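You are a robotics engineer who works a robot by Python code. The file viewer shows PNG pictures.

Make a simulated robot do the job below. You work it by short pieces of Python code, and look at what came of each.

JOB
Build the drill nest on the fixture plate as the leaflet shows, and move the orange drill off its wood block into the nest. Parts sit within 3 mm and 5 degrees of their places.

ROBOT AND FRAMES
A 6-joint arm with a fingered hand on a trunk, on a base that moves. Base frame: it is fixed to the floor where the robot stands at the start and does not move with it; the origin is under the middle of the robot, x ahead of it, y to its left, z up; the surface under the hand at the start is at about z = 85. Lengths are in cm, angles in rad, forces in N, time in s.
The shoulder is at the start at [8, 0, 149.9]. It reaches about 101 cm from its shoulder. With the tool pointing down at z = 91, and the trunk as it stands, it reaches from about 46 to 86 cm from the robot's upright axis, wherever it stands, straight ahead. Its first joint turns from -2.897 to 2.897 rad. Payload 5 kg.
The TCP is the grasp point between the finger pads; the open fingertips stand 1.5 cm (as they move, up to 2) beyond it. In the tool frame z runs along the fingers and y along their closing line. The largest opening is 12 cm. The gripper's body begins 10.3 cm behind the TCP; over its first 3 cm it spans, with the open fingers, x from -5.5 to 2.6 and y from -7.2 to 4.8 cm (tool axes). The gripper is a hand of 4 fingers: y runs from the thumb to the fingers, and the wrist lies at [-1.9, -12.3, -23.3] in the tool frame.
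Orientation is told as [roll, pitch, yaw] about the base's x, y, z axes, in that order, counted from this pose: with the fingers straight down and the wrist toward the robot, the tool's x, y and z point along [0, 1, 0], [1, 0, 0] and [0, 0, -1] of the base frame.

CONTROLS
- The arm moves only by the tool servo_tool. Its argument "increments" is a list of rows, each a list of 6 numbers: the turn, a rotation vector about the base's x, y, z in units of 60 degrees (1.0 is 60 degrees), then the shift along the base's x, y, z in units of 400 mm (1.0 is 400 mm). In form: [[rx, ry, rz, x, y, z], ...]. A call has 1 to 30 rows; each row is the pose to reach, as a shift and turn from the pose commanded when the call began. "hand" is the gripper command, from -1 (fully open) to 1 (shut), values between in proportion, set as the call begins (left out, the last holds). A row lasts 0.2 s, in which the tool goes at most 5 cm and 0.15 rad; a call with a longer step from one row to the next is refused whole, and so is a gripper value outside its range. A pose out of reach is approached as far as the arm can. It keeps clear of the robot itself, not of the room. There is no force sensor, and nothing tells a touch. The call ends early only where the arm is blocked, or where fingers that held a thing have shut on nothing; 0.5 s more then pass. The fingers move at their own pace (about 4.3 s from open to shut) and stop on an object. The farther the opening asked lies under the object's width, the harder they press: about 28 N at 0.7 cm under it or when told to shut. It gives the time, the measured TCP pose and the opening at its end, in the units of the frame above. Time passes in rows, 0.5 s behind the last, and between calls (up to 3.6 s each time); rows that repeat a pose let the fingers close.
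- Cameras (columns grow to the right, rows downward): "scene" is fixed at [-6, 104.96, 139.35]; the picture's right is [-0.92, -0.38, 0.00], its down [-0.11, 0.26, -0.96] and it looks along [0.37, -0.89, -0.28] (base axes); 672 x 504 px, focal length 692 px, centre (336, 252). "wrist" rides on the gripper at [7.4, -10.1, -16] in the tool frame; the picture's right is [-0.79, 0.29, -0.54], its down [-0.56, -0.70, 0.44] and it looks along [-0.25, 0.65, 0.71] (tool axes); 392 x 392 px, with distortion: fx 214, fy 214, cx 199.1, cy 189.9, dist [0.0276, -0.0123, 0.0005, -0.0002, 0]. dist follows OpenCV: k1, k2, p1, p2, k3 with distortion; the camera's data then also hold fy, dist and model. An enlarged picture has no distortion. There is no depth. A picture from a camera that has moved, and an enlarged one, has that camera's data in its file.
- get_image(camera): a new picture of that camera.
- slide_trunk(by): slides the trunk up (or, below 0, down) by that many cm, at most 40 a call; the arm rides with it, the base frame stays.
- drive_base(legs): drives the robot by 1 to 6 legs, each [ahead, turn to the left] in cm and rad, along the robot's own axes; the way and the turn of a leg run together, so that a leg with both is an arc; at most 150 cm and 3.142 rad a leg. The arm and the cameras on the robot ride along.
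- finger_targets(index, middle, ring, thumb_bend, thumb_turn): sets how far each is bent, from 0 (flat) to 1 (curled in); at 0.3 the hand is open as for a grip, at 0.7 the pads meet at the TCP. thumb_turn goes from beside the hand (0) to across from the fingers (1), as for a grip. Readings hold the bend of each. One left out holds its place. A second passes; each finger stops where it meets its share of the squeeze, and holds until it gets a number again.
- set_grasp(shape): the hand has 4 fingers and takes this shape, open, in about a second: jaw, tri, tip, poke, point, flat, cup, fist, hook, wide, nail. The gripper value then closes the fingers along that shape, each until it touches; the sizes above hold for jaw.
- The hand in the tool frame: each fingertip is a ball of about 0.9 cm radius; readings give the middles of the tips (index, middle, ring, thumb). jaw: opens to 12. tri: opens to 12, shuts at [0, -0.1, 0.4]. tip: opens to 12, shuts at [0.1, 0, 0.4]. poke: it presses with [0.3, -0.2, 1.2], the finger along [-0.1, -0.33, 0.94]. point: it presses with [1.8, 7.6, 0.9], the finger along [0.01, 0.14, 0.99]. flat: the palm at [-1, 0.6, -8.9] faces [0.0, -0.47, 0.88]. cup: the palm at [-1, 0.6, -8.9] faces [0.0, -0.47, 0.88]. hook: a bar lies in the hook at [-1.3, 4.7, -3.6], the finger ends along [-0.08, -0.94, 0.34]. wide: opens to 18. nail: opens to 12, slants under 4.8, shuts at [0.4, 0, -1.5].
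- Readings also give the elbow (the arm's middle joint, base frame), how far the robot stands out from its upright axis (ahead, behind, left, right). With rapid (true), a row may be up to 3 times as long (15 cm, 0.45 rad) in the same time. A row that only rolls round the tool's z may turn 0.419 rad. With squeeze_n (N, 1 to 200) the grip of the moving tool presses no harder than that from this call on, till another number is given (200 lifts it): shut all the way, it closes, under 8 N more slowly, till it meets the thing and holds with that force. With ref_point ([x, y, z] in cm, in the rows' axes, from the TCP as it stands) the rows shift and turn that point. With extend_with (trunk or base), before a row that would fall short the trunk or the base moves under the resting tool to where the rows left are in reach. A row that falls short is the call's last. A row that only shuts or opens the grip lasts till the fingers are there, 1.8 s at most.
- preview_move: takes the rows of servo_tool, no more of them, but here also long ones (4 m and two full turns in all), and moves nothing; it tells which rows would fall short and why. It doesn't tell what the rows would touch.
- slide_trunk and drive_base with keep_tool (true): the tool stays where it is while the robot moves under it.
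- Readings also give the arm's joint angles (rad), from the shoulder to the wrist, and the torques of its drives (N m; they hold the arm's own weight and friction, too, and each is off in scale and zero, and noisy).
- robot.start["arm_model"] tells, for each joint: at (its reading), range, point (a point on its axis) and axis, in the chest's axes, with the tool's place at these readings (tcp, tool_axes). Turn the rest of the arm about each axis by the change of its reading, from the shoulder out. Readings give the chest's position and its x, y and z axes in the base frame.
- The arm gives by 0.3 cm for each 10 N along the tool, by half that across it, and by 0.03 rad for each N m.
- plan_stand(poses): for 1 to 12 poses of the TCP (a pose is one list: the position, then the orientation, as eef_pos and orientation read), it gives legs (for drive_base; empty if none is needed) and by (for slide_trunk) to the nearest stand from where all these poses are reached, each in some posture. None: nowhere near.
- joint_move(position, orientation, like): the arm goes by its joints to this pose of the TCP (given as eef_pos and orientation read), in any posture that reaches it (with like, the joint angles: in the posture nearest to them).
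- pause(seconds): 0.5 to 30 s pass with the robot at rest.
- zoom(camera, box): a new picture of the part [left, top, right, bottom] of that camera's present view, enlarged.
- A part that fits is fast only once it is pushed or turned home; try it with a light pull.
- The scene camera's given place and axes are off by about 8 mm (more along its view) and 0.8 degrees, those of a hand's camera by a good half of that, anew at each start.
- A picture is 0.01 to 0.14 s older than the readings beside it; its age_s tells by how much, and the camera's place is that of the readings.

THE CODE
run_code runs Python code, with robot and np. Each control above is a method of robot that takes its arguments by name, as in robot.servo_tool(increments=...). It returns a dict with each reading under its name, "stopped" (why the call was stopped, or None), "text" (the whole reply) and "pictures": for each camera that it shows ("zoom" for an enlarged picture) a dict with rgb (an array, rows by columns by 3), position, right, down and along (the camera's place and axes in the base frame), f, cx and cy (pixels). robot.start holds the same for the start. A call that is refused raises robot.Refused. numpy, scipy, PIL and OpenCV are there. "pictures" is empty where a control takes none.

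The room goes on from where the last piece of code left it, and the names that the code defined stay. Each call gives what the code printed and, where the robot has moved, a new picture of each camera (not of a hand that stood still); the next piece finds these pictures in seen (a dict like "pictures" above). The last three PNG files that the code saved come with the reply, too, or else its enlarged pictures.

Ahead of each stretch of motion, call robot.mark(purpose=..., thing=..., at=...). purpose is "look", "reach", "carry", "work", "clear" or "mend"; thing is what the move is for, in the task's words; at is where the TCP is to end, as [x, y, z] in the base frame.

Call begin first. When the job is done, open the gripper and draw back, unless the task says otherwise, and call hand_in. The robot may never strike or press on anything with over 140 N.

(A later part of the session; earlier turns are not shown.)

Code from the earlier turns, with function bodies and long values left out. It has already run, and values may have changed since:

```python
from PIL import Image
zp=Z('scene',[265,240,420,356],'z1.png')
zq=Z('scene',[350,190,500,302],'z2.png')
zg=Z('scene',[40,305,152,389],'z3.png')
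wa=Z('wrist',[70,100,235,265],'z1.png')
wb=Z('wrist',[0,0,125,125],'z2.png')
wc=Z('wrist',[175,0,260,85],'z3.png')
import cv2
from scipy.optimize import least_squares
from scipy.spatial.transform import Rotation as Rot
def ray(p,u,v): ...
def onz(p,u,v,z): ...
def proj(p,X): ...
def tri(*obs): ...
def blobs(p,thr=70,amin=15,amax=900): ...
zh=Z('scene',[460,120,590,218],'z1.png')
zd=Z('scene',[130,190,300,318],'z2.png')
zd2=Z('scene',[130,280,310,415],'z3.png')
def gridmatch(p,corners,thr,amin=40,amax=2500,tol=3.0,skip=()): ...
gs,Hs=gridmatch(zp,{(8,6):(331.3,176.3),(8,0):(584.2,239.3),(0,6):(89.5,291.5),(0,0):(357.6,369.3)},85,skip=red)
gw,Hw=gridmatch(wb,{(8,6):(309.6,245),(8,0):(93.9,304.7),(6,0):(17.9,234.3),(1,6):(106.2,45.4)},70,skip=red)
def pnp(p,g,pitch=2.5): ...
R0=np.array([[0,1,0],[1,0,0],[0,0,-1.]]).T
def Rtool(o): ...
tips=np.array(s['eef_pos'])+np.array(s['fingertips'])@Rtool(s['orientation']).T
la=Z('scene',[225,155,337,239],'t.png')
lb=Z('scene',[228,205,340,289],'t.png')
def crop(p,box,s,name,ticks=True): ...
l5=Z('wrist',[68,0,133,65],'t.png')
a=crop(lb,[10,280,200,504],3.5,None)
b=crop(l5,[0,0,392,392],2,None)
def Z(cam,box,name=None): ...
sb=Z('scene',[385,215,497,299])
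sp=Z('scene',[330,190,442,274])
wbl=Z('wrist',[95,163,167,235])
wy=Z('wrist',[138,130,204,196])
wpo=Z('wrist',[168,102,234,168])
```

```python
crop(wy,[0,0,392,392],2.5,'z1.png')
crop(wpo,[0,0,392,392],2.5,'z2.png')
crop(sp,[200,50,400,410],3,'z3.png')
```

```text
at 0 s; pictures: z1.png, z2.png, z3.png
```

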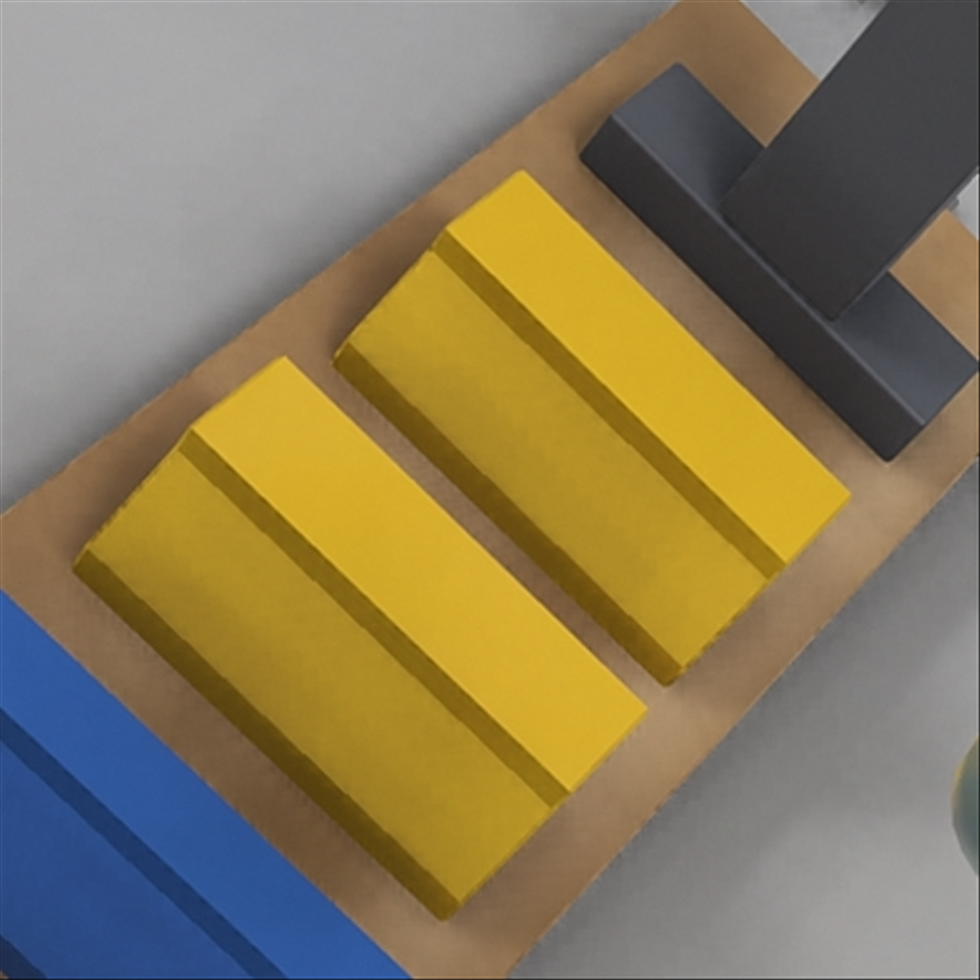

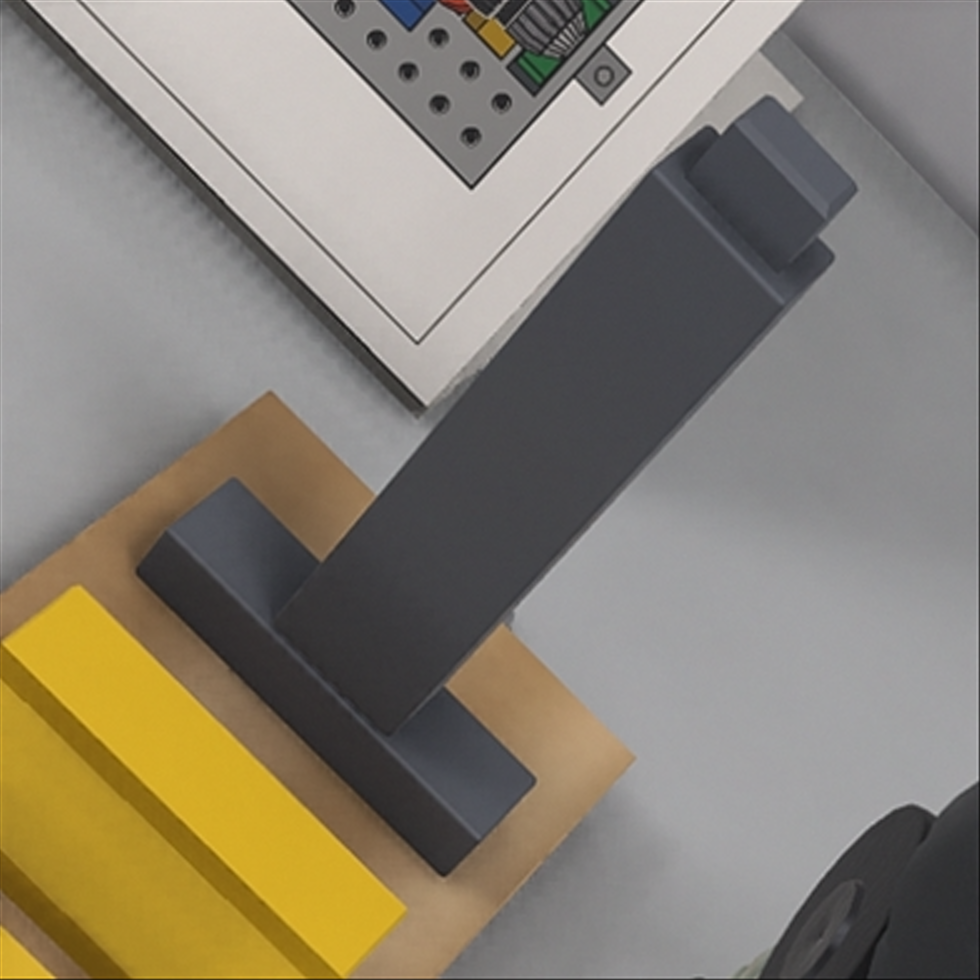

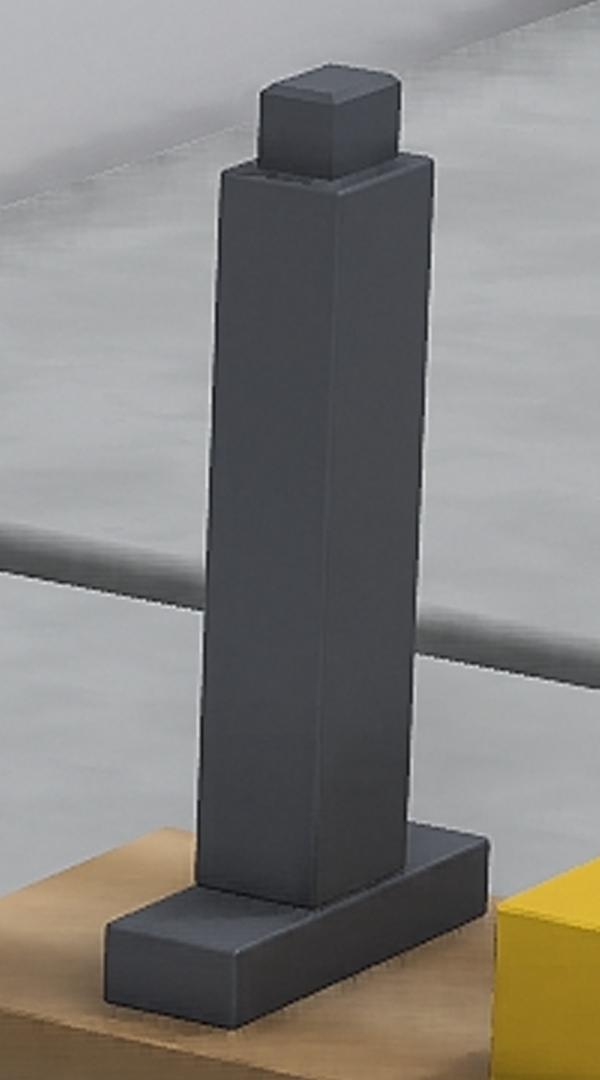

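```python
PAR={};PRI={}
def addp(n,v,sig=None,mu=None):
    PAR[n]=np.atleast_1d(np.array(v,float))
    if sig is not None: PRI[n]=(np.array(v if mu is None else mu,float),np.array(sig,float))
addp('scene',np.zeros(6),[.014,.014,.014,.6,.6,1.0])
addp('wrist',np.zeros(6),[.007,.007,.007,.3,.3,.5])
addp('plate',[42.96,-19.33,86.4,np.radians(-102)])
addp('pitch',[2.5],[.02])
def cor(p,P=None):
    P=P or PAR
    d=P[p['cam']];C=np.stack([p['right'],p['down'],p['along']],1)
    pos=p['position']+C@d[3:];C=C@Rot.from_rotvec(d[:3]).as_matrix()
    k=p.get('key')
    if k in P and p['cam']=='wrist':
        e=P[k];Re=Rot.from_rotvec(e[:3]).as_matrix();pos=p['tcp']+Re@(pos-p['tcp'])+e[3:];C=Re@C
    q=dict(p);q.update(position=pos,right=C[:,0],down=C[:,1],along=C[:,2]);return q
def Rz(a): return np.array([[np.cos(a),-np.sin(a),0],[np.sin(a),np.cos(a),0],[0,0,1]])
def place(pose,L): return np.array(L,float)@Rz(pose[3]).T+pose[:3]
OBS=[]
def addobs(name,p,fn,uv,sig): OBS.append((name,p,fn,np.array(uv,float),sig))
def addgrid(name,p,g,sig=.5):
    ij=np.array([[i-4,j-3,0] for i,j in g],float)
    addobs(name,p,lambda P:place(P['plate'],ij*P['pitch'][0]),list(g.values()),sig)
addgrid('gs',zp,gs,.4);addgrid('gw',wb,gw,.5)
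def gv(d,k,s):
    L,H,wt,wb_,h1,h2=d
    a,z={'bb':(0,0),'bt':(0,H),'tf':(wt,H),'lp':(wt,H-h1),'sb':(wb_,h2),'fb':(wb_,0)}[k]
    return [a,s*L/2,z]
addp('dB',[7,2.6,1.3,2.4,.5,.6]);addp('dY',[7,2.6,2,3.1,.5,.6]);addp('rackz',[86.8]);addp('rackyaw',[np.radians(168)])
for n,x,y in (('B1',26,-49),('B2',32,-50),('Y1',38,-51),('Y2',44,-52),('PO',49,-53)): addp(n,[x,y])
def rpose(P,n): return np.array([P[n][0],P[n][1],P['rackz'][0],P['rackyaw'][0]])
def addguide(n,p,off,s,pts):
    ks=list(pts);uv=np.array([pts[k] for k in ks])/s+off
    addobs(n,p,lambda P:place(rpose(P,n),[gv(P['d'+n[0]],k[:2],1 if k[2]=='+' else -1) for k in ks]),uv,.7)
def D(ks,v): return dict(zip(ks.split(),v))
KS='bb- bt- tf- lp- sb- fb- bt+ tf+ lp+ sb+ fb+';KW='bt- tf- sb- fb- bt+ tf+ lp+ sb+ fb+'
addguide('B1',sb,[270,190],4,D(KS,[(644,640),(664,388),(776,417),(775,463),(860,630),(858,687),(968,211),(1083,235),(1080,283),(1159,443),(1157,498)]))
addguide('B1',wbl,[0,0],2.5,D(KW,[(230,330),(151,393),(47,517),(36,538),(684,748),(613,820),(601,834),(503,932),(490,945)]))
addguide('B2',sb,[270,190],4,D(KS,[(90,519),(105,270),(214,298),(213,343),(295,508),(292,563),(423,101),(533,124),(531,172),(609,330),(606,384)]))
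addguide('B2',wbl,[0,0],2.5,D(KW,[(563,72),(501,122),(399,241),(388,259),(962,451),(908,506),(895,521),(803,615),(790,630)]))
addguide('Y1',sb,[10,140],4,D(KS,[(606,597),(618,355),(792,395),(793,438),(875,600),(873,655),(927,201),(1104,236),(1102,285),(1179,440)]))
addguide('Y1',wy,[0,0],2.5,D(KW,[(285,354),(191,427),(87,548),(73,569),(648,712),(568,793),(553,808),(460,905),(443,922)]))
addguide('Y2',sb,[10,140],4,D(KS,[(92,485),(104,243),(272,283),(273,328),(349,487),(347,541),(423,97),(592,132),(590,180)]))
addguide('Y2',wy,[0,0],2.5,D(KW,[(523,169),(446,230),(345,345),(332,364),(852,495),(786,564),(770,580),(683,670),(667,687)]))
addp('dP',[2,7,1.2,1.8,2.6,12,1.1,1.6,13])
def pv(d,k):
    sa=1 if k[1]=='f' else -1;sb_=1 if k[2]=='+' else -1
    w,L,z={'0':(d[0],d[1],0),'1':(d[0],d[1],d[2]),'2':(d[3],d[4],d[2]),'3':(d[3],d[4],d[5]),'4':(d[6],d[7],d[8]),'5':(d[6],d[7],d[5])}[k[0]]
    return [sa*w/2,sb_*L/2,z]
def addpost(p,off,s,pts):
    ks=list(pts);uv=np.array([pts[k] for k in ks])/s+off
    addobs('PO',p,lambda P:place(rpose(P,'PO'),[pv(P['dP'],k) for k in ks]),uv,.8)
addpost(sp,[200,50],3,D('0b- 1b- 1f- 0f- 1f+ 0f+ 3b- 3f- 3f+ 2b- 2f- 2f+ 4b- 4f- 4f+',[(103,1003),(105,924),(237,951),(235,1030),(490,838),(487,910),(222,170),(337,192),(435,157),(196,885),(316,908),(407,868),(260,92),(333,104),(402,80)]))
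addpost(wpo,[0,0],2.5,D('1b- 1f- 0f- 1b+ 1f+ 0f+ 3b- 3f- 3f+ 3b+ 2f- 2f+ 4f- 4f+ 4b+',[(234,476),(167,528),(135,573),(537,780),(480,840),(443,878),(709,124),(657,166),(784,305),(836,257),(273,620),(390,737),(733,125),(824,222),(859,190)]))
addobs('thumb',zh,lambda P:tips[[3,0]],[(405,398),(95,373)],8)
def solve(free=None,show=True,obs=None):
    free=free or list(PAR);obs=obs or OBS
    def unpack(x):
        P=dict(PAR);i=0
        for n in free: m=len(PAR[n]);P[n]=x[i:i+m];i+=m
        return P
    def res(x):
        P=unpack(x);r=[]
        for name,p,fn,uv,sig in obs: r.append(((proj(cor(p,P),fn(P))-uv)/sig).ravel())
        for n in free:
            if n in PRI: r.append((P[n]-PRI[n][0])/PRI[n][1])
        return np.concatenate(r)
    s=least_squares(res,np.concatenate([PAR[n] for n in free]),x_scale='jac',loss='soft_l1',f_scale=2.5)
    PAR.update(unpack(s.x));sd=np.sqrt(np.diag(np.linalg.pinv(s.jac.T@s.jac)));i=0
    if show:
        for n in free:
            m=len(PAR[n]);print(n,np.round(PAR[n],3).tolist(),'+-',np.round(sd[i:i+m],3).tolist());i+=m
        print([(name,round(float(np.sqrt(((proj(cor(p),fn(PAR))-uv)**2).mean())),2)) for name,p,fn,uv,sig in obs])
solve()
```

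```text
scene [-0.018, 0.004, -0.018, 0.058, 0.492, 0.057] +- [0.0, 0.003, 0.001, 0.52, 0.224, 0.776]
wrist [-0.002, -0.002, 0.002, 0.17, -0.172, -0.153] +- [0.002, 0.002, 0.002, 0.264, 0.235, 0.265]
plate [42.925, -19.391, 86.535, -1.781] +- [0.258, 0.347, 0.255, 0.003]
pitch [2.497] +- [0.012]
dB [7.127, 2.561, 1.236, 2.237, 0.501, 0.56] +- [0.037, 0.018, 0.013, 0.016, 0.016, 0.016]
dY [6.713, 2.562, 2.026, 3.032, 0.495, 0.545] +- [0.035, 0.018, 0.018, 0.022, 0.016, 0.016]
rackz [86.582] +- [0.255]
rackyaw [2.931] +- [0.004]
B1 [24.998, -50.324] +- [0.219, 0.327]
B2 [30.866, -51.573] +- [0.23, 0.333]
Y1 [36.726, -52.818] +- [0.244, 0.34]
Y2 [42.584, -54.071] +- [0.261, 0.349]
PO [47.57, -55.145] +- [0.276, 0.356]
dP [2.135, 6.941, 1.165, 1.885, 2.553, 11.543, 1.216, 1.781, 12.637] +- [0.029, 0.042, 0.017, 0.03, 0.026, 0.059, 0.04, 0.032, 0.064]
[('gs', 0.08), ('gw', 0.22), ('B1', 0.41), ('B1', 0.57), ('B2', 0.32), ('B2', 0.48), ('Y1', 0.45), ('Y1', 0.49), ('Y2', 0.37), ('Y2', 0.44), ('PO', 0.62), ('PO', 0.62), ('thumb', 2.02)]
at 0 s; pictures: none, as the robot has not moved
```

```python
S0=dict(robot.start['pictures']['scene']);S0['cam']='scene'
W0=dict(robot.start['pictures']['wrist']);W0['cam']='wrist'
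def toP(X): # plate frame
    return (np.array(X,float)-PAR['plate'][:3])@Rz(PAR['plate'][3])
def vert(p,uv,xy):
    o,d=ray(p,*uv);t=(np.array(xy[:2])-o[:2])@d[:2]/(d[:2]@d[:2]);return o+t*d
c=onz(cor(zp),371,396,PAR['plate'][2]);print(c,vert(cor(zp),(371,421),c),vert(cor(zp),(371,428),c))
ZT=vert(cor(zp),(371,428),c)[2]
for n,uv in dict(edge1=(200,502),edge2=(537,264),edge3=(614,208),wall1=(0,333),wall2=(340,219),leftend=(0,423),leaf1=(343,252),leaf2=(240,295),leafback=(170,280),mat1=(108,378),mat2=(248,440),mat3=(351,371)).items():
    X=onz(cor(S0),*uv,ZT);print(n,X,toP(X))
print('leaf top right',tri((cor(S0),298.5,146),(cor(W0),285.5,32)))
g0=onz(cor(zg),217,346,ZT);g1=onz(cor(zg),430,330,ZT);g2=onz(cor(zg),436,300,ZT)
print('green',g0,g1,g2,np.linalg.norm(g1-g0),vert(cor(zg),(201,186),g0),vert(cor(zg),(415,173),g1))
b0=onz(cor(zd2),338,476,ZT+.8);b1=onz(cor(zd2),524,420,ZT+.8);b2=onz(cor(zd2),147,289,ZT+.8)
print('block',b0,b1,b2,vert(cor(zd2),(333,283),b0))
sd1=Z('scene',[160,190,272,274],'z1.png');sd2=Z('scene',[160,262,272,346],'z2.png')
crop(zg,[180,130,460,360],4,'z3.png')
```

```text
[36.1  -5.64 86.53] [36.08 -5.65 85.37] [36.07 -5.66 85.04]
edge1 [35.26 45.85 85.04] [-62.21 -21.1   -1.49]
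edge2 [  9.98 -67.28  85.04] [ 53.71 -22.25  -1.49]
edge3 [  -6.02 -141.72   85.04] [129.84 -22.38  -1.49]
wall1 [96.11 19.54 85.04] [-49.16  43.91  -1.49]
wall2 [ 71.37 -86.42  85.04] [59.63 41.79 -1.49]
leftend [71.06 42.54 85.04] [-66.44  14.61  -1.49]
leaf1 [ 57.71 -55.23  85.04] [31.97 21.93 -1.49]
leaf2 [ 66.03 -16.57  85.04] [-7.58 22.01 -1.49]
leafback [ 85.18 -18.05  85.04] [-10.12  41.05  -1.49]
mat1 [66.29 25.33 85.04] [-48.6   13.53  -1.49]
mat2 [36.64 31.79 85.04] [-48.75 -16.82  -1.49]
mat3 [31.21  6.49 85.04] [-22.87 -16.85  -1.49]
leaf top right (array([ 71.7 , -57.43, 111.58]), [0.23, 0.23])
green [74.83 23.18 85.04] [70.09 19.88 85.04] [71.22 18.25 85.04] 5.775266666222636 [74.82 23.17 89.97] [70.12 19.9  89.93]
block [44.   26.99 85.84] [39.4  19.91 85.84] [60.77 16.27 85.84] [43.94 26.95 94.28]
at 0 s; pictures: z1.png, z2.png, z3.png
```

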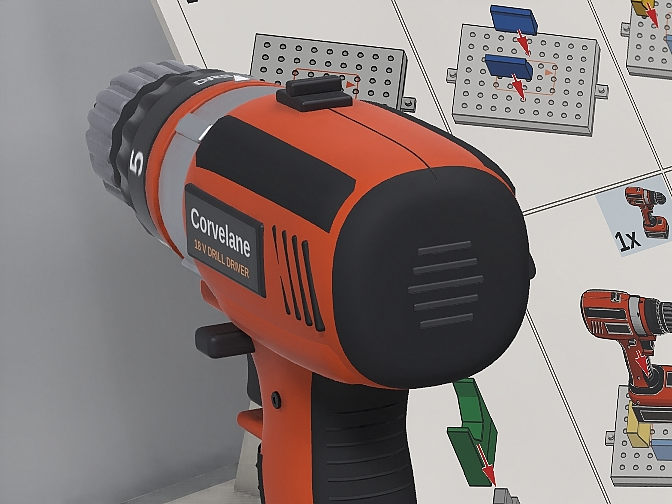

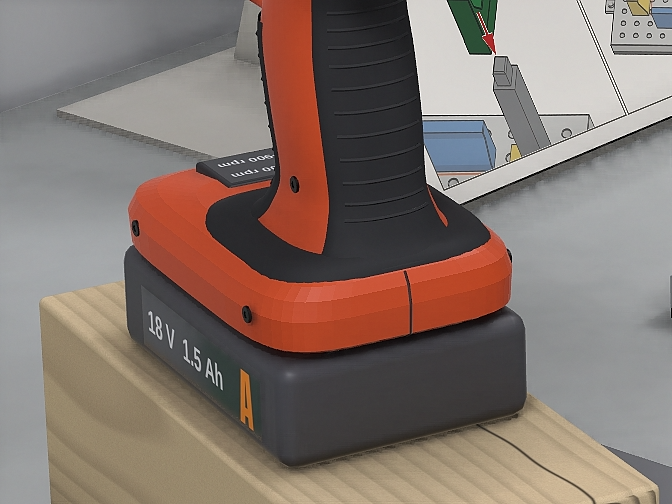

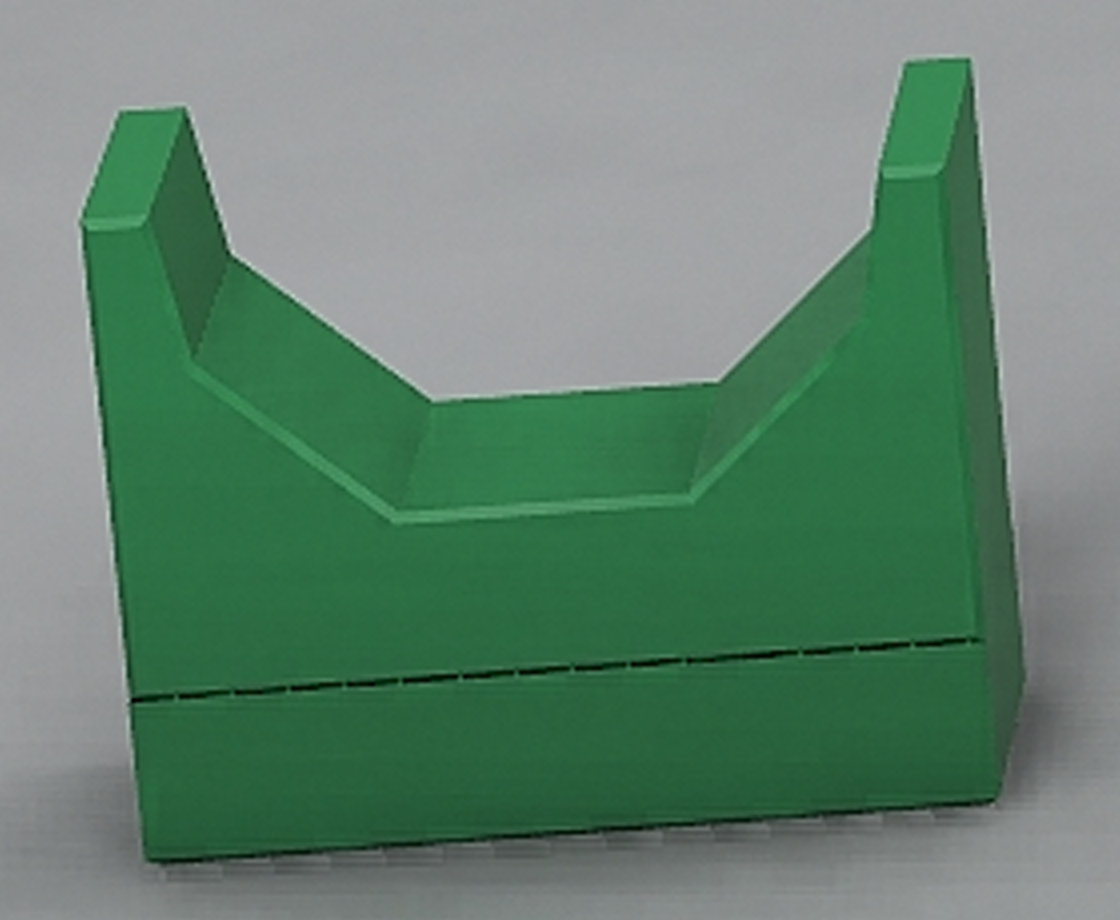

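```python
AM=robot.start['arm_model'];Q0=np.array(AM['at']);RNG=np.array(AM['range']);PT=np.array(AM['point']);AX=np.array(AM['axis'])
TA=np.array(AM['tool_axes']).T;TC=np.array(AM['tcp']);JI=[0,1,3,4,5,6]
def rod(a,t):
    a=a/np.linalg.norm(a);K=np.array([[0,-a[2],a[1]],[a[2],0,-a[0]],[-a[1],a[0],0]]);return np.eye(3)+np.sin(t)*K+(1-np.cos(t))*K@K
CH=[np.array(robot.start['chest position']),np.array(robot.start['chest axes']).T]
def fk(q,ch=None):
    ch=ch or CH
    R=ch[1].copy();t=ch[0].copy();pts={};axs={}
    for i in JI:
        pts[i]=R@PT[i]+t;axs[i]=R@AX[i]
        Ri=rod(AX[i],q[i]-Q0[i]);t=t+R@(PT[i]-Ri@PT[i]);R=R@Ri
    return R@TC+t,R@TA,pts,axs
def ik(p,R,q,ch=None,n=60):
    q=np.array(q,float)
    for it in range(n):
        x,Rx,pts,axs=fk(q,ch)
        e=np.r_[(p-x)/30,Rot.from_matrix(R@Rx.T).as_rotvec()]
        if np.linalg.norm(e)<1e-4: return q,True
        J=np.array([np.r_[np.cross(axs[i],x-pts[i])/30,axs[i]] for i in JI]).T
        d=J.T@np.linalg.solve(J@J.T+1e-3*np.eye(6),e);d*=min(1,.4/np.abs(d).max())
        q[JI]+=d;q=np.clip(q,RNG[:,0],RNG[:,1])
    return q,False
def Ry(deg): return Rz(np.radians(deg))@R0
def allik(p,R,ch=None,N=24):
    rs=np.random.RandomState(0);out=[]
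    for k in range(N):
        q=rs.uniform(RNG[:,0],RNG[:,1]);q[0]=-np.arctan2(p[1],p[0]-8);q[1]=.5;q[3]=1.4
        q,ok=ik(np.array(p,float),R,q,ch)
        if ok and not any(np.abs(q-o).max()<.05 for o in out): out.append(q)
    return out
def PL(u,v,z=0): return place(PAR['plate'],[u,v,z])
for n,p in dict(B1=[24.2,-50.2,88.5],B2=[30,-51.4,88.5],Y1=[35.7,-52.6,88.5],Y2=[41.5,-53.8,88.5],PO=[47.6,-55.1,96],bn=PL(0,-5,2),bf=PL(0,5,2),yl=PL(-7.5,0,2),yr=PL(7.5,0,2),po=PL(10,0,10),G=[73,20.7,88],D=[51,18,111],Dp=PL(0,0,17)).items():
    print(n,np.array(p))
    for yaw in (-192,-147,-102,-57,-12,33,78,123):
        print('   ',yaw,[np.round(q[JI],2).tolist() for q in allik(p,Ry(yaw),N=10)])
```

```text
B1 [ 24.2 -50.2  88.5]
    -192 [[1.06, 0.55, 0.98, 2.64, 1.94, -0.94], [1.06, 0.55, 0.98, -0.51, -1.94, 2.21]]
    -147 [[1.03, 0.27, 1.41, 2.49, 1.64, -1.67], [1.03, 0.27, 1.41, -0.65, -1.64, 1.48]]
    -102 [[1.15, 0.08, 1.67, 2.76, 1.23, -2.48], [1.15, 0.08, 1.67, -0.38, -1.23, 0.66]]
    -57 [[1.38, 0.09, 1.66, 0.25, -1.15, -0.42]]
    -12 [[1.5, 0.29, 1.38, -2.52, 1.49, 1.86], [1.5, 0.29, 1.38, 0.62, -1.49, -1.28]]
    33 [[1.45, 0.57, 0.94, -2.56, 1.79, 1.16], [1.45, 0.57, 0.94, 0.59, -1.79, -1.98]]
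    78 [[1.33, 0.88, 0.35, 0.27, -1.81, -2.7]]
    123 [[1.18, 0.85, 0.41, -0.12, -1.9, 2.95]]
B2 [ 30.  -51.4  88.5]
    -192 [[0.99, 0.72, 0.68, 2.69, 1.85, -0.8], [0.99, 0.72, 0.68, -0.46, -1.85, 2.34]]
    -147 [[0.94, 0.39, 1.24, 2.49, 1.65, -1.57], [0.94, 0.39, 1.24, -0.65, -1.65, 1.58]]
    -102 [[1.05, 0.17, 1.55, 2.7, 1.25, -2.37], [1.05, 0.17, 1.55, -0.44, -1.25, 0.77]]
    -57 [[1.26, 0.16, 1.57, 0.18, -1.11, -0.29]]
    -12 [[1.39, 0.35, 1.31, -2.54, 1.41, 1.94], [1.39, 0.35, 1.31, 0.6, -1.41, -1.2]]
    33 [[1.36, 0.65, 0.79, -2.54, 1.69, 1.2], [1.36, 0.65, 0.79, 0.6, -1.69, -1.94]]
    78 []
    123 []
Y1 [ 35.7 -52.6  88.5]
    -192 []
    -147 [[0.88, 0.52, 1.02, 2.5, 1.62, -1.46], [0.88, 0.52, 1.02, -0.64, -1.62, 1.68]]
    -102 [[0.96, 0.28, 1.41, 2.66, 1.25, -2.27], [0.96, 0.28, 1.41, -0.48, -1.25, 0.87]]
    -57 [[1.15, 0.24, 1.47, 0.11, -1.07, -0.18]]
    -12 [[1.29, 0.42, 1.2, -2.56, 1.32, 2.0], [1.29, 0.42, 1.2, 0.58, -1.32, -1.14]]
    33 [[1.28, 0.79, 0.53, -2.53, 1.54, 1.2], [1.28, 0.79, 0.53, 0.62, -1.53, -1.95]]
    78 []
    123 []
Y2 [ 41.5 -53.8  88.5]
    -192 []
    -147 [[0.82, 0.71, 0.68, 2.51, 1.53, -1.32], [0.82, 0.71, 0.68, -0.63, -1.53, 1.82]]
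    -102 [[0.88, 0.4, 1.22, 2.62, 1.23, -2.17], [0.88, 0.4, 1.22, -0.52, -1.23, 0.98]]
    -57 [[1.06, 0.33, 1.33, 0.04, -1.02, -0.07]]
    -12 [[1.2, 0.51, 1.05, -2.58, 1.22, 2.05], [1.2, 0.51, 1.05, 0.56, -1.22, -1.09]]
    33 []
    78 []
    123 []
PO [ 47.6 -55.1  96. ]
    -192 []
    -147 [[0.76, 0.91, 0.53, 2.52, 1.6, -1.3], [0.76, 0.91, 0.53, -0.63, -1.6, 1.84]]
    -102 [[0.82, 0.55, 1.2, 2.61, 1.37, -2.17], [0.82, 0.55, 1.2, -0.53, -1.37, 0.97]]
    -57 [[0.97, 0.46, 1.35, -0.01, -1.16, 0.02]]
    -12 [[1.11, 0.61, 1.08, -2.63, 1.3, 2.2], [1.11, 0.61, 1.08, 0.51, -1.3, -0.94]]
    33 []
    78 []
    123 []
bn [ 38.03 -18.35  88.53]
    -192 []
    -147 []
    -102 [[0.19, -0.17, 1.93, 2.49, 1.74, -1.67], [0.19, -0.17, 1.93, -0.66, -1.74, 1.47]]
    -57 [[0.4, -0.36, 2.09, 2.77, 1.19, -2.5], [0.4, -0.36, 2.09, -0.37, -1.19, 0.64]]
    -12 [[0.79, -0.32, 2.06, 0.36, -1.2, -0.62], [0.79, -0.32, 2.06, -2.78, 1.2, 2.52]]
    33 [[0.91, -0.1, 1.87, -2.49, 1.68, 1.76], [0.91, -0.1, 1.87, 0.65, -1.68, -1.39]]
    78 []
    123 []
bf [ 47.82 -20.43  88.53]
    -192 []
    -147 []
    -102 [[0.2, 0.08, 1.67, 2.49, 1.72, -1.67], [0.2, 0.08, 1.67, -0.65, -1.72, 1.47]]
    -57 [[0.34, -0.11, 1.88, 2.75, 1.25, -2.46], [0.34, -0.11, 1.88, -0.39, -1.25, 0.68]]
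    -12 [[0.63, -0.1, 1.87, 0.27, -1.18, -0.45]]
    33 [[0.76, 0.1, 1.65, -2.52, 1.57, 1.87], [0.76, 0.1, 1.65, 0.62, -1.57, -1.28]]
    78 [[0.7, 0.33, 1.33, -2.54, 1.93, 1.22], [0.7, 0.33, 1.33, 0.6, -1.93, -1.92]]
    123 []
yl [ 44.49 -12.06  88.53]
    -192 []
    -147 []
    -102 [[-0.01, -0.02, 1.79, 2.48, 1.86, -1.51], [-0.01, -0.02, 1.79, -0.66, -1.86, 1.63]]
    -57 [[0.1, -0.24, 2.0, 2.64, 1.35, -2.24], [0.1, -0.24, 2.0, -0.5, -1.35, 0.91]]
    -12 [[0.44, -0.28, 2.03, 0.16, -1.12, -0.26]]
    33 [[0.64, -0.1, 1.87, -2.54, 1.53, 1.97], [0.64, -0.1, 1.87, 0.6, -1.53, -1.17]]
    78 [[0.6, 0.13, 1.61, -2.5, 1.94, 1.35], [0.6, 0.13, 1.61, 0.64, -1.94, -1.79]]
    123 []
yr [ 41.36 -26.73  88.53]
    -192 []
    -147 []
    -102 [[0.4, -0.03, 1.79, 2.51, 1.61, -1.84], [0.4, -0.03, 1.79, -0.63, -1.61, 1.3]]
    -57 [[0.61, -0.18, 1.95, -0.25, -1.16, 0.41]]
    -12 [[0.9, -0.11, 1.88, -2.73, 1.27, 2.43], [0.9, -0.11, 1.88, 0.41, -1.27, -0.71]]
    33 [[0.97, 0.11, 1.63, -2.49, 1.69, 1.69], [0.97, 0.11, 1.63, 0.65, -1.69, -1.45]]
    78 []
    123 []
po [ 40.84 -29.17  96.53]
    -192 []
    -147 []
    -102 [[0.46, 0.02, 1.98, 2.51, 1.77, -2.03], [0.47, 0.02, 1.98, -0.64, -1.77, 1.11]]
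    -57 [[0.68, -0.12, 2.12, -0.19, -1.39, 0.28]]
    -12 [[0.95, -0.03, 2.04, -2.72, 1.5, 2.48], [0.95, -0.03, 2.04, 0.42, -1.5, -0.66]]
    33 [[1.01, 0.19, 1.77, -2.46, 1.89, 1.8], [1.01, 0.19, 1.77, 0.69, -1.89, -1.34]]
    78 []
    123 []
G [73.  20.7 88. ]
    -192 []
    -147 []
    -102 []
    -57 [[-0.49, 0.84, 0.41, 2.46, 1.26, -1.44], [-0.49, 0.84, 0.41, -0.68, -1.26, 1.7]]
    -12 [[-0.39, 0.49, 1.06, 2.74, 1.03, -2.43], [-0.39, 0.49, 1.06, -0.4, -1.03, 0.71]]
    33 [[-0.22, 0.51, 1.04, 0.26, -0.94, -0.45]]
    78 []
    123 []
D [ 51  18 111]
    -192 []
    -147 []
    -102 []
    -57 []
    -12 [[-0.55, 0.18, 2.27, 2.69, 1.92, -2.66], [-0.55, 0.18, 2.27, -0.46, -1.92, 0.48]]
    33 [[-0.28, 0.17, 2.29, 0.18, -1.83, -0.19]]
    78 []
    123 []
Dp [ 42.92 -19.39 103.53]
    -192 []
    -147 []
    -102 []
    -57 [[0.37, -0.11, 2.35, -0.36, -1.68, 0.49]]
    -12 [[0.7, -0.09, 2.33, 0.29, -1.64, -0.38], [0.7, -0.09, 2.33, -2.86, 1.64, 2.76]]
    33 [[0.83, 0.1, 2.1, -2.44, 1.97, 2.1], [0.83, 0.1, 2.1, 0.7, -1.97, -1.04]]
    78 []
    123 []
at 0 s; pictures: none, as the robot has not moved
```

```python
def chest(dz=0,x=0,y=0,h=0): return [np.array([x+.1*np.cos(h),y+.1*np.sin(h),149.85+dz]),Rz(h)]
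def ik1(p,R,ch):
    p=np.array(p,float);l=ch[1].T@(p-ch[0])
    for j5,j7 in ((0,0),(.5,-1.6),(-.5,1.6),(.3,-2.6)):
        q,ok=ik(p,R,[-np.arctan2(l[1],l[0]-8),.3,0,1.4,j5,-1.4,j7],ch)
        if ok and q[5]<0: return q
    return None
for n,p,yaw in [('B1',[24.2,-50.2],78),('B2',[30,-51.4],78),('Y1',[35.7,-52.6],78),('bn',PL(0,-5)[:2],-102),('bn',PL(0,-5)[:2],78),('bf',PL(0,5)[:2],-102)]:
    for dz in (6,0,-3,-6,-10,-15):
        print(n,yaw,dz,[None if q is None else np.round(q[JI],2).tolist() for q in [ik1([*p,z],Ry(yaw),chest(dz)) for z in (88,94)]])
wfl=Z('wrist',[0,200,192,392],'z1.png')
sfl=Z('scene',[280,250,620,504],'z2.png')
sar=Z('scene',[400,0,672,204],'z3.png')
```

```text
B1 78 6 [None, None]
B1 78 0 [None, None]
B1 78 -3 [[1.33, 0.79, 0.6, 0.29, -1.97, -2.66], None]
B1 78 -6 [None, None]
B1 78 -10 [None, None]
B1 78 -15 [None, None]
B2 78 6 [None, None]
B2 78 0 [None, [1.25, 0.94, 0.4, 0.33, -1.9, -2.6]]
B2 78 -3 [None, None]
B2 78 -6 [[1.25, 0.94, 0.4, 0.33, -1.9, -2.6], None]
B2 78 -10 [None, None]
B2 78 -15 [None, None]
Y1 78 6 [None, None]
Y1 78 0 [None, None]
Y1 78 -3 [None, None]
Y1 78 -6 [None, None]
Y1 78 -10 [None, None]
Y1 78 -15 [None, None]
bn -102 6 [[0.19, -0.16, 1.74, -0.65, -1.58, 1.58], [0.19, -0.17, 1.92, -0.65, -1.72, 1.48]]
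bn -102 0 [[0.19, -0.17, 1.92, -0.65, -1.72, 1.48], [0.19, -0.14, 2.07, -0.68, -1.86, 1.36]]
bn -102 -3 [[0.19, -0.16, 2.0, -0.66, -1.79, 1.42], [0.19, -0.12, 2.14, -0.7, -1.94, 1.3]]
bn -102 -6 [[0.19, -0.14, 2.07, -0.68, -1.86, 1.36], None]
bn -102 -10 [[0.19, -0.11, 2.17, -0.71, -1.96, 1.28], None]
bn -102 -15 [None, None]
bn 78 6 [[0.81, 0.12, 1.43, 0.55, -1.9, -2.08], None]
bn 78 0 [None, None]
bn 78 -3 [None, None]
bn 78 -6 [None, None]
bn 78 -10 [None, None]
bn 78 -15 [None, None]
bf -102 6 [[0.2, 0.08, 1.48, -0.65, -1.57, 1.59], [0.2, 0.08, 1.66, -0.65, -1.71, 1.48]]
bf -102 0 [[0.2, 0.08, 1.66, -0.65, -1.71, 1.48], [0.2, 0.1, 1.81, -0.68, -1.85, 1.37]]
bf -102 -3 [[0.2, 0.08, 1.74, -0.66, -1.78, 1.43], [0.2, 0.12, 1.88, -0.69, -1.91, 1.32]]
bf -102 -6 [[0.2, 0.1, 1.81, -0.68, -1.85, 1.37], [0.2, 0.14, 1.94, -0.71, -1.98, 1.26]]
bf -102 -10 [[0.2, 0.12, 1.9, -0.7, -1.93, 1.3], None]
bf -102 -15 [None, None]
at 0 s; pictures: z1.png, z2.png, z3.png
```

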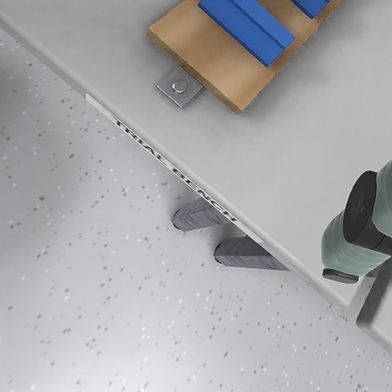

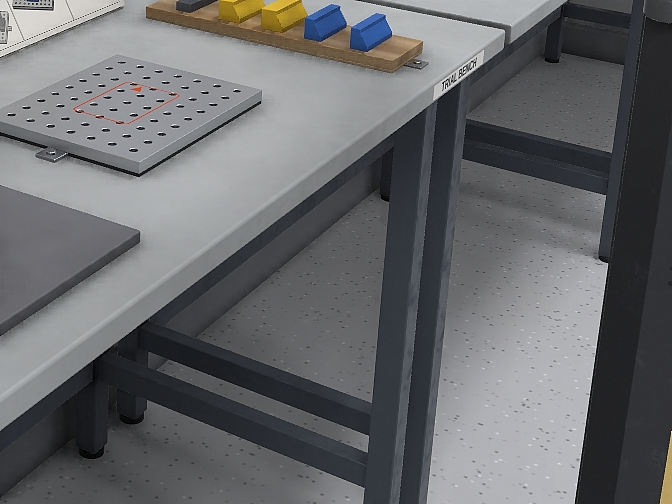

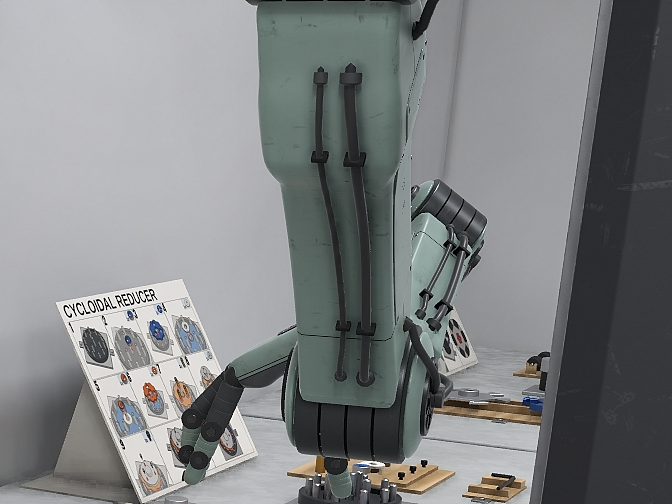

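```python
def RT(yaw,al=0,be=0): return Ry(yaw)@Rot.from_euler('y',al,degrees=True).as_matrix()@Rot.from_euler('x',be,degrees=True).as_matrix()
def sh(q): return None if q is None else np.round(q[JI],2).tolist()
print(RT(78,20)[:,2],RT(-102,20)[:,2])
for dz in (0,6):
  for al in (-10,-20,-30):
    print('dz',dz,'al',al)
    for n,p,yaw in [('B1',[24.2,-50.2],78),('bn',PL(0,-5)[:2],-102),('B1',[24.2,-50.2],-102),('B2',[30,-51.4],-102),('bn',PL(0,-5)[:2],78),('Y1',[35.7,-52.6],78),('yr',PL(7.5,0)[:2],-12)]:
        print('   ',n,yaw,[sh(ik1([*p,z],RT(yaw,al),chest(dz))) for z in (88,94)])
```

```text
[-0.33  0.07 -0.94] [ 0.33 -0.07 -0.94]
dz 0 al -10
    B1 78 [[1.39, 0.75, 0.59, 0.39, -1.89, -2.79], None]
    bn -102 [[0.19, -0.07, 1.82, -0.68, -1.86, 1.36], [0.19, -0.04, 1.97, -0.72, -2.0, 1.24]]
    B1 -102 [[1.08, 0.14, 1.57, -0.54, -1.32, 0.67], [1.08, 0.16, 1.73, -0.52, -1.47, 0.59]]
    B2 -102 [[0.98, 0.25, 1.44, -0.57, -1.34, 0.77], [0.98, 0.26, 1.6, -0.56, -1.48, 0.68]]
    bn 78 [[0.87, 0.03, 1.71, 0.65, -1.97, -2.1], None]
    Y1 78 [None, None]
    yr -12 [[0.8, -0.17, 1.92, 0.24, -1.13, -0.68], [0.8, -0.15, 2.08, 0.23, -1.3, -0.63]]
dz 0 al -20
    B1 78 [[1.45, 0.69, 0.69, 0.5, -1.9, -2.89], None]
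    bn -102 [[0.2, 0.03, 1.69, -0.71, -1.97, 1.26], None]
    B1 -102 [[1.01, 0.21, 1.46, -0.67, -1.41, 0.67], [1.01, 0.22, 1.62, -0.66, -1.54, 0.56]]
    B2 -102 [[0.93, 0.32, 1.3, -0.69, -1.42, 0.77], [0.93, 0.33, 1.47, -0.69, -1.56, 0.66]]
    bn 78 [[0.94, -0.05, 1.78, 0.73, -1.89, -2.24], None]
    Y1 78 [None, [1.28, 0.86, 0.54, 0.58, -1.84, -2.73]]
    yr -12 [[0.68, -0.22, 1.94, 0.03, -1.0, -0.6], [0.68, -0.2, 2.1, 0.03, -1.18, -0.59]]
dz 0 al -30
    B1 78 [None, None]
    bn -102 [None, None]
    B1 -102 [[0.96, 0.29, 1.32, -0.8, -1.48, 0.67], [0.96, 0.29, 1.49, -0.79, -1.6, 0.54]]
    B2 -102 [[0.88, 0.41, 1.12, -0.81, -1.49, 0.77], [0.88, 0.4, 1.32, -0.8, -1.61, 0.64]]
    bn 78 [[1.01, -0.12, 1.8, 0.81, -1.81, -2.4], [1.01, -0.1, 1.97, 0.85, -1.93, -2.26]]
    Y1 78 [None, [1.33, 0.78, 0.66, 0.7, -1.85, -2.82]]
    yr -12 [[0.55, -0.26, 1.93, -0.22, -0.89, -0.46], [0.55, -0.25, 2.1, -0.2, -1.07, -0.5]]
dz 6 al -10
    B1 78 [None, [1.39, 0.75, 0.59, 0.39, -1.89, -2.79]]
    bn -102 [[0.19, -0.06, 1.64, -0.65, -1.72, 1.47], [0.19, -0.07, 1.82, -0.68, -1.86, 1.36]]
    B1 -102 [[1.08, 0.15, 1.39, -0.57, -1.17, 0.77], [1.08, 0.14, 1.57, -0.54, -1.32, 0.67]]
    B2 -102 [[0.98, 0.26, 1.24, -0.61, -1.19, 0.88], [0.98, 0.25, 1.44, -0.57, -1.34, 0.77]]
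    bn 78 [[0.87, 0.03, 1.53, 0.62, -1.83, -2.21], [0.87, 0.03, 1.71, 0.65, -1.97, -2.1]]
    Y1 78 [None, None]
    yr -12 [[0.8, -0.17, 1.74, 0.27, -0.96, -0.73], [0.8, -0.17, 1.92, 0.24, -1.13, -0.68]]
dz 6 al -20
    B1 78 [None, [1.45, 0.69, 0.69, 0.5, -1.9, -2.89]]
    bn -102 [[0.2, 0.04, 1.51, -0.67, -1.84, 1.38], [0.2, 0.03, 1.69, -0.71, -1.97, 1.26]]
    B1 -102 [[1.01, 0.23, 1.26, -0.7, -1.27, 0.79], [1.01, 0.21, 1.46, -0.67, -1.41, 0.67]]
    B2 -102 [[0.93, 0.35, 1.08, -0.72, -1.28, 0.9], [0.93, 0.32, 1.3, -0.69, -1.42, 0.77]]
    bn 78 [[0.94, -0.04, 1.59, 0.7, -1.76, -2.36], [0.94, -0.05, 1.78, 0.73, -1.89, -2.24]]
    Y1 78 [None, None]
    yr -12 [[0.68, -0.22, 1.76, 0.04, -0.83, -0.6], [0.68, -0.22, 1.94, 0.03, -1.0, -0.6]]
dz 6 al -30
    B1 78 [None, None]
    bn -102 [[0.2, 0.14, 1.34, -0.69, -1.92, 1.31], None]
    B1 -102 [[0.96, 0.32, 1.1, -0.82, -1.34, 0.81], [0.96, 0.29, 1.32, -0.8, -1.48, 0.67]]
    B2 -102 [[0.88, 0.47, 0.86, -0.83, -1.34, 0.93], [0.88, 0.41, 1.12, -0.81, -1.49, 0.77]]
    bn 78 [[1.01, -0.1, 1.62, 0.79, -1.69, -2.53], [1.01, -0.12, 1.8, 0.81, -1.81, -2.4]]
    Y1 78 [None, None]
    yr -12 [[0.55, -0.25, 1.75, -0.26, -0.72, -0.4], [0.55, -0.26, 1.93, -0.22, -0.89, -0.46]]
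at 0 s; pictures: none, as the robot has not moved
```

```python
for uv in [(90,455),(131,420)]: X=onz(cor(sfl),*uv,0);print('rear leg',X,toP(X))
for uv in [(180,224),(220,257)]: X=onz(cor(wfl),*uv,0);print('front leg',X,toP(X))
def marg(p,R,ch):
    q=ik1(p,R,ch)
    if q is None: return -1
    return min(q[3]-.35,2.007+q[5],3.0-abs(q[6]),2.56-q[3])
T=dict(B1a=([24.2,-50.2],78),B1b=([24.2,-50.2],-102),B2a=([30,-51.4],78),B2b=([30,-51.4],-102),bna=(PL(0,-5)[:2],78),bnb=(PL(0,-5)[:2],-102),bfa=(PL(0,5)[:2],78),bfb=(PL(0,5)[:2],-102),Y1a=([35.7,-52.6],78),Y2b=([41.5,-53.8],-102),yl=(PL(-7.5,0)[:2],-12),yr=(PL(7.5,0)[:2],-12))
print(list(T))
for (x,y,h) in [(0,0,-90),(0,-8,-90),(0,-14,-90),(0,-20,-90),(-3,-14,-102),(-6,-14,-113)]:
    for dz in (6,0):
        ch=chest(dz,x,y,np.radians(h))
        print((x,y,h,dz),{n:round(float(min(marg([*p,z],Ry(yaw),ch) for z in (88,93))),2) for n,(p,yaw) in T.items()})
```

```text
rear leg [ 69.62 -74.16   0.  ] [ 48.    37.52 -86.53]
rear leg [ 67.09 -86.14   0.  ] [ 60.24  37.54 -86.53]
front leg [ 18.8  -64.53   0.  ] [ 49.17 -14.19 -86.53]
front leg [ 16.35 -75.91   0.  ] [ 60.81 -14.21 -86.53]
['B1a', 'B1b', 'B2a', 'B2b', 'bna', 'bnb', 'bfa', 'bfb', 'Y1a', 'Y2b', 'yl', 'yr']
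(0, 0, -90, 6) {'B1a': 0.04, 'B1b': 0.69, 'B2a': -1.0, 'B2b': 0.67, 'bna': 0.14, 'bnb': 0.16, 'bfa': 0.26, 'bfb': 0.25, 'Y1a': -1.0, 'Y2b': 0.62, 'yl': 0.69, 'yr': 0.74}
(0, 0, -90, 0) {'B1a': -1.0, 'B1b': 0.54, 'B2a': -1.0, 'B2b': 0.52, 'bna': 0.0, 'bnb': 0.02, 'bfa': 0.12, 'bfb': 0.11, 'Y1a': -1.0, 'Y2b': 0.55, 'yl': 0.54, 'yr': 0.58}
(0, -8, -90, 6) {'B1a': -1.0, 'B1b': 0.61, 'B2a': 0.02, 'B2b': 0.57, 'bna': 0.23, 'bnb': 0.05, 'bfa': 0.31, 'bfb': 0.16, 'Y1a': 0.01, 'Y2b': 0.58, 'yl': 0.7, 'yr': 0.66}
(0, -8, -90, 0) {'B1a': -1.0, 'B1b': 0.45, 'B2a': -1.0, 'B2b': 0.42, 'bna': 0.09, 'bnb': -1.0, 'bfa': 0.17, 'bfb': 0.02, 'Y1a': -1.0, 'Y2b': 0.43, 'yl': 0.54, 'yr': 0.5}
(0, -14, -90, 6) {'B1a': -1.0, 'B1b': 0.53, 'B2a': -1.0, 'B2b': 0.49, 'bna': 0.31, 'bnb': -1.0, 'bfa': 0.36, 'bfb': 0.1, 'Y1a': 0.07, 'Y2b': 0.49, 'yl': 0.73, 'yr': 0.63}
(0, -14, -90, 0) {'B1a': -1.0, 'B1b': 0.38, 'B2a': -1.0, 'B2b': 0.34, 'bna': 0.17, 'bnb': -1.0, 'bfa': 0.23, 'bfb': -1.0, 'Y1a': -1.0, 'Y2b': 0.35, 'yl': 0.57, 'yr': 0.47}
(0, -20, -90, 6) {'B1a': -1.0, 'B1b': 0.43, 'B2a': -1.0, 'B2b': 0.39, 'bna': 0.4, 'bnb': -1.0, 'bfa': 0.43, 'bfb': 0.07, 'Y1a': 0.05, 'Y2b': 0.4, 'yl': 0.78, 'yr': 0.62}
(0, -20, -90, 0) {'B1a': -1.0, 'B1b': 0.28, 'B2a': -1.0, 'B2b': 0.25, 'bna': 0.26, 'bnb': -1.0, 'bfa': 0.29, 'bfb': -1.0, 'Y1a': -1.0, 'Y2b': 0.26, 'yl': 0.62, 'yr': 0.46}
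(-3, -14, -102, 6) {'B1a': -1.0, 'B1b': 0.48, 'B2a': 0.05, 'B2b': 0.46, 'bna': 0.34, 'bnb': 0.03, 'bfa': 0.42, 'bfb': 0.18, 'Y1a': 0.17, 'Y2b': 0.51, 'yl': 0.85, 'yr': 0.73}
(-3, -14, -102, 0) {'B1a': -1.0, 'B1b': 0.34, 'B2a': -1.0, 'B2b': 0.32, 'bna': 0.2, 'bnb': -1.0, 'bfa': 0.28, 'bfb': 0.03, 'Y1a': 0.0, 'Y2b': 0.37, 'yl': 0.69, 'yr': 0.58}
(-6, -14, -113, 6) {'B1a': 0.02, 'B1b': 0.46, 'B2a': 0.13, 'B2b': 0.46, 'bna': 0.37, 'bnb': 0.08, 'bfa': 0.37, 'bfb': 0.19, 'Y1a': -1.0, 'Y2b': 0.54, 'yl': 0.89, 'yr': 0.85}
(-6, -14, -113, 0) {'B1a': -1.0, 'B1b': 0.32, 'B2a': -1.0, 'B2b': 0.32, 'bna': 0.24, 'bnb': -1.0, 'bfa': 0.35, 'bfb': 0.11, 'Y1a': 0.1, 'Y2b': 0.4, 'yl': 0.72, 'yr': 0.69}
at 0 s; pictures: none, as the robot has not moved
```

```python
from scipy.interpolate import PchipInterpolator
LAST=[robot.start]
CMD=[np.array(robot.start['eef_pos'],float),Rtool(robot.start['orientation'])]
def pose(r=None):
    r=r or LAST[0];return np.array(r['eef_pos'],float),Rtool(r['orientation'])
def rep(r):
    LAST[0]=r;CH[0]=np.array(r['chest position']);CH[1]=np.array(r['chest axes']).T
    p,R=pose(r)
    print('t',r['clock'],'stop',r['stopped'],'pos',p,'err',p-CMD[0],'rerr',np.degrees(Rot.from_matrix(R@CMD[1].T).as_rotvec()),'gap',r['finger_gap'],'\n  q',r['joint angles'],'tau',r['joint torques'],'chest',r['chest position'],'\n  tips',r['fingertips'])
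    return r
def mkrows(wps,v=3.5,w=.125,blend=0.25,nmin=3):
    # wps: list of (p,R); smooth path through rounded corners
    P=[CMD[0]]+[np.array(a,float) for a,b in wps];Rs=[CMD[1]]
    for a,b in wps: Rs.append(Rs[-1] if b is None else b)
    X=[P[0]];Q=[Rot.from_matrix(Rs[0]).as_quat()]
    for k in range(len(wps)):
        rv=Rot.from_matrix(Rs[k+1]@Rs[k].T).as_rotvec()
        T=max(np.linalg.norm(P[k+1]-P[k])/v,np.linalg.norm(rv)/w,.3);m=int(np.ceil(T*20))
        for s in np.arange(1,m+1)/m:
            X.append(P[k]+s*(P[k+1]-P[k]));q=(Rot.from_rotvec(rv*s)*Rot.from_matrix(Rs[k])).as_quat();Q.append(q if q@Q[-1]>0 else -q)
    A=np.hstack([X,Q]);h=int(blend*20)
    if h>0 and len(wps)>1:
        B=np.vstack([2*A[0]-A[h:0:-1],A,2*A[-1]-A[-2:-h-2:-1]]);A=np.stack([np.convolve(B[:,i],np.ones(2*h+1)/(2*h+1),'valid') for i in range(7)],1)
    T=(len(A)-1)/20
    n=max(nmin,int(np.ceil(T+2)));sp=np.ones(n)
    if n>=4: sp[[0,-1]]=.3;sp[[1,-2]]=.7
    elif n==3: sp[[0,-1]]=.5
    s=np.cumsum(sp)/sp.sum()*(len(A)-1)
    A=np.stack([np.interp(s,np.arange(len(A)),A[:,i]) for i in range(7)],1)
    return [(a[:3],Rot.from_quat(a[3:]).as_matrix()) for a in A]
def torows(ps): return [[*(Rot.from_matrix(R@CMD[1].T).as_rotvec()/np.radians(60)).tolist(),*((p-CMD[0])/40).tolist()] for p,R in ps]
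def check(ps,ch=None,q=None):
    q=np.array(LAST[0]['joint angles']) if q is None else q;Qs=[];bad=[]
    for k,(p,R) in enumerate(ps):
        q,ok=ik(p,R,q,ch);Qs.append(q[JI])
        if not ok: bad.append(k)
    Qs=np.array(Qs);print('rows',len(ps),'bad',bad,'qmin',Qs.min(0),'qmax',Qs.max(0));return bad
def go(wps,hand=None,dry=False,v=3.5,w=.125,blend=.25,nmin=3,**kw):
    ps=mkrows(wps,v,w,blend,nmin)
    if dry:
        check(ps);print(robot.preview_move(increments=torows(ps if len(ps)<=30 else ps[1::2]+ps[-1:]))['text'][:600]);return
    while ps:
        part,ps=ps[:30],ps[30:]
        a=dict(increments=torows(part),**kw)
        if hand is not None: a['hand']=float(hand)
        r=robot.servo_tool(**a);CMD[0],CMD[1]=part[-1];rep(r)
        if r['stopped']: print(r['text']);break
    return r
def H(gap): return 1-gap/6
def mark(pu,th,at): robot.mark(purpose=pu,thing=th,at=[round(float(a),1) for a in at])
gB2=place(rpose(PAR,'B2'),[.8,0,1.9]);print(gB2)
hov=gB2+[0,0,5]
go([(hov,RT(-102))],dry=True)
mark('reach','first blue guide',gB2)
rep(robot.set_grasp(shape='tip'))
r=go([(hov,RT(-102))],hand=H(9.3))
```

```text
[ 30.08 -51.41  88.48]
rows 17 bad [] qmin [ 1.04  0.16  1.4  -0.42 -1.9  -1.33] qmax [ 1.62  0.58  1.79  0.69 -1.31  0.71]
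every row is in reach
fingertips at the last pose, as now bent (base frame): [[29.4, -58.3, 93.1], [27.2, -57.9, 93.0], [25.1, -57.4, 93.5], [31.5, -44.7, 93.3]]
t 0.9 stop None pos [ 17.26 -56.79 104.6 ] err [-0.01 -0.01  0.02] rerr [0. 0. 0.] gap 11.6 
  q [1.623, 0.593, 0.0, 1.374, 0.693, -1.915, -1.363] tau [-1.17, 23.67, 0.46, 6.38, 1.0, 0.33, 0.11] chest [0.09, -0.01, 149.85] 
  tips [[0.02, 6.3, 0.45], [-1.16, -0.41, -5.03], [-3.36, -0.89, -6.36], [-0.03, -7.02, 0.19]]
t 4.8 stop None pos [ 30.04 -51.34  93.41] err [-0.04  0.07 -0.07] rerr [-0.2  -0.13 -0.04] gap 8.97 
  q [1.042, 0.187, 0.0, 1.677, -0.428, -1.372, 0.721] tau [-0.79, 16.68, 1.11, 8.08, -0.62, 1.23, 0.21] chest [0.1, -0.0, 149.85] 
  tips [[0.02, 5.48, 0.51], [-1.23, -0.31, -5.47], [-3.43, -0.73, -6.67], [0.01, -5.64, 0.33]]
at 5 s; pictures: scene, wrist
```

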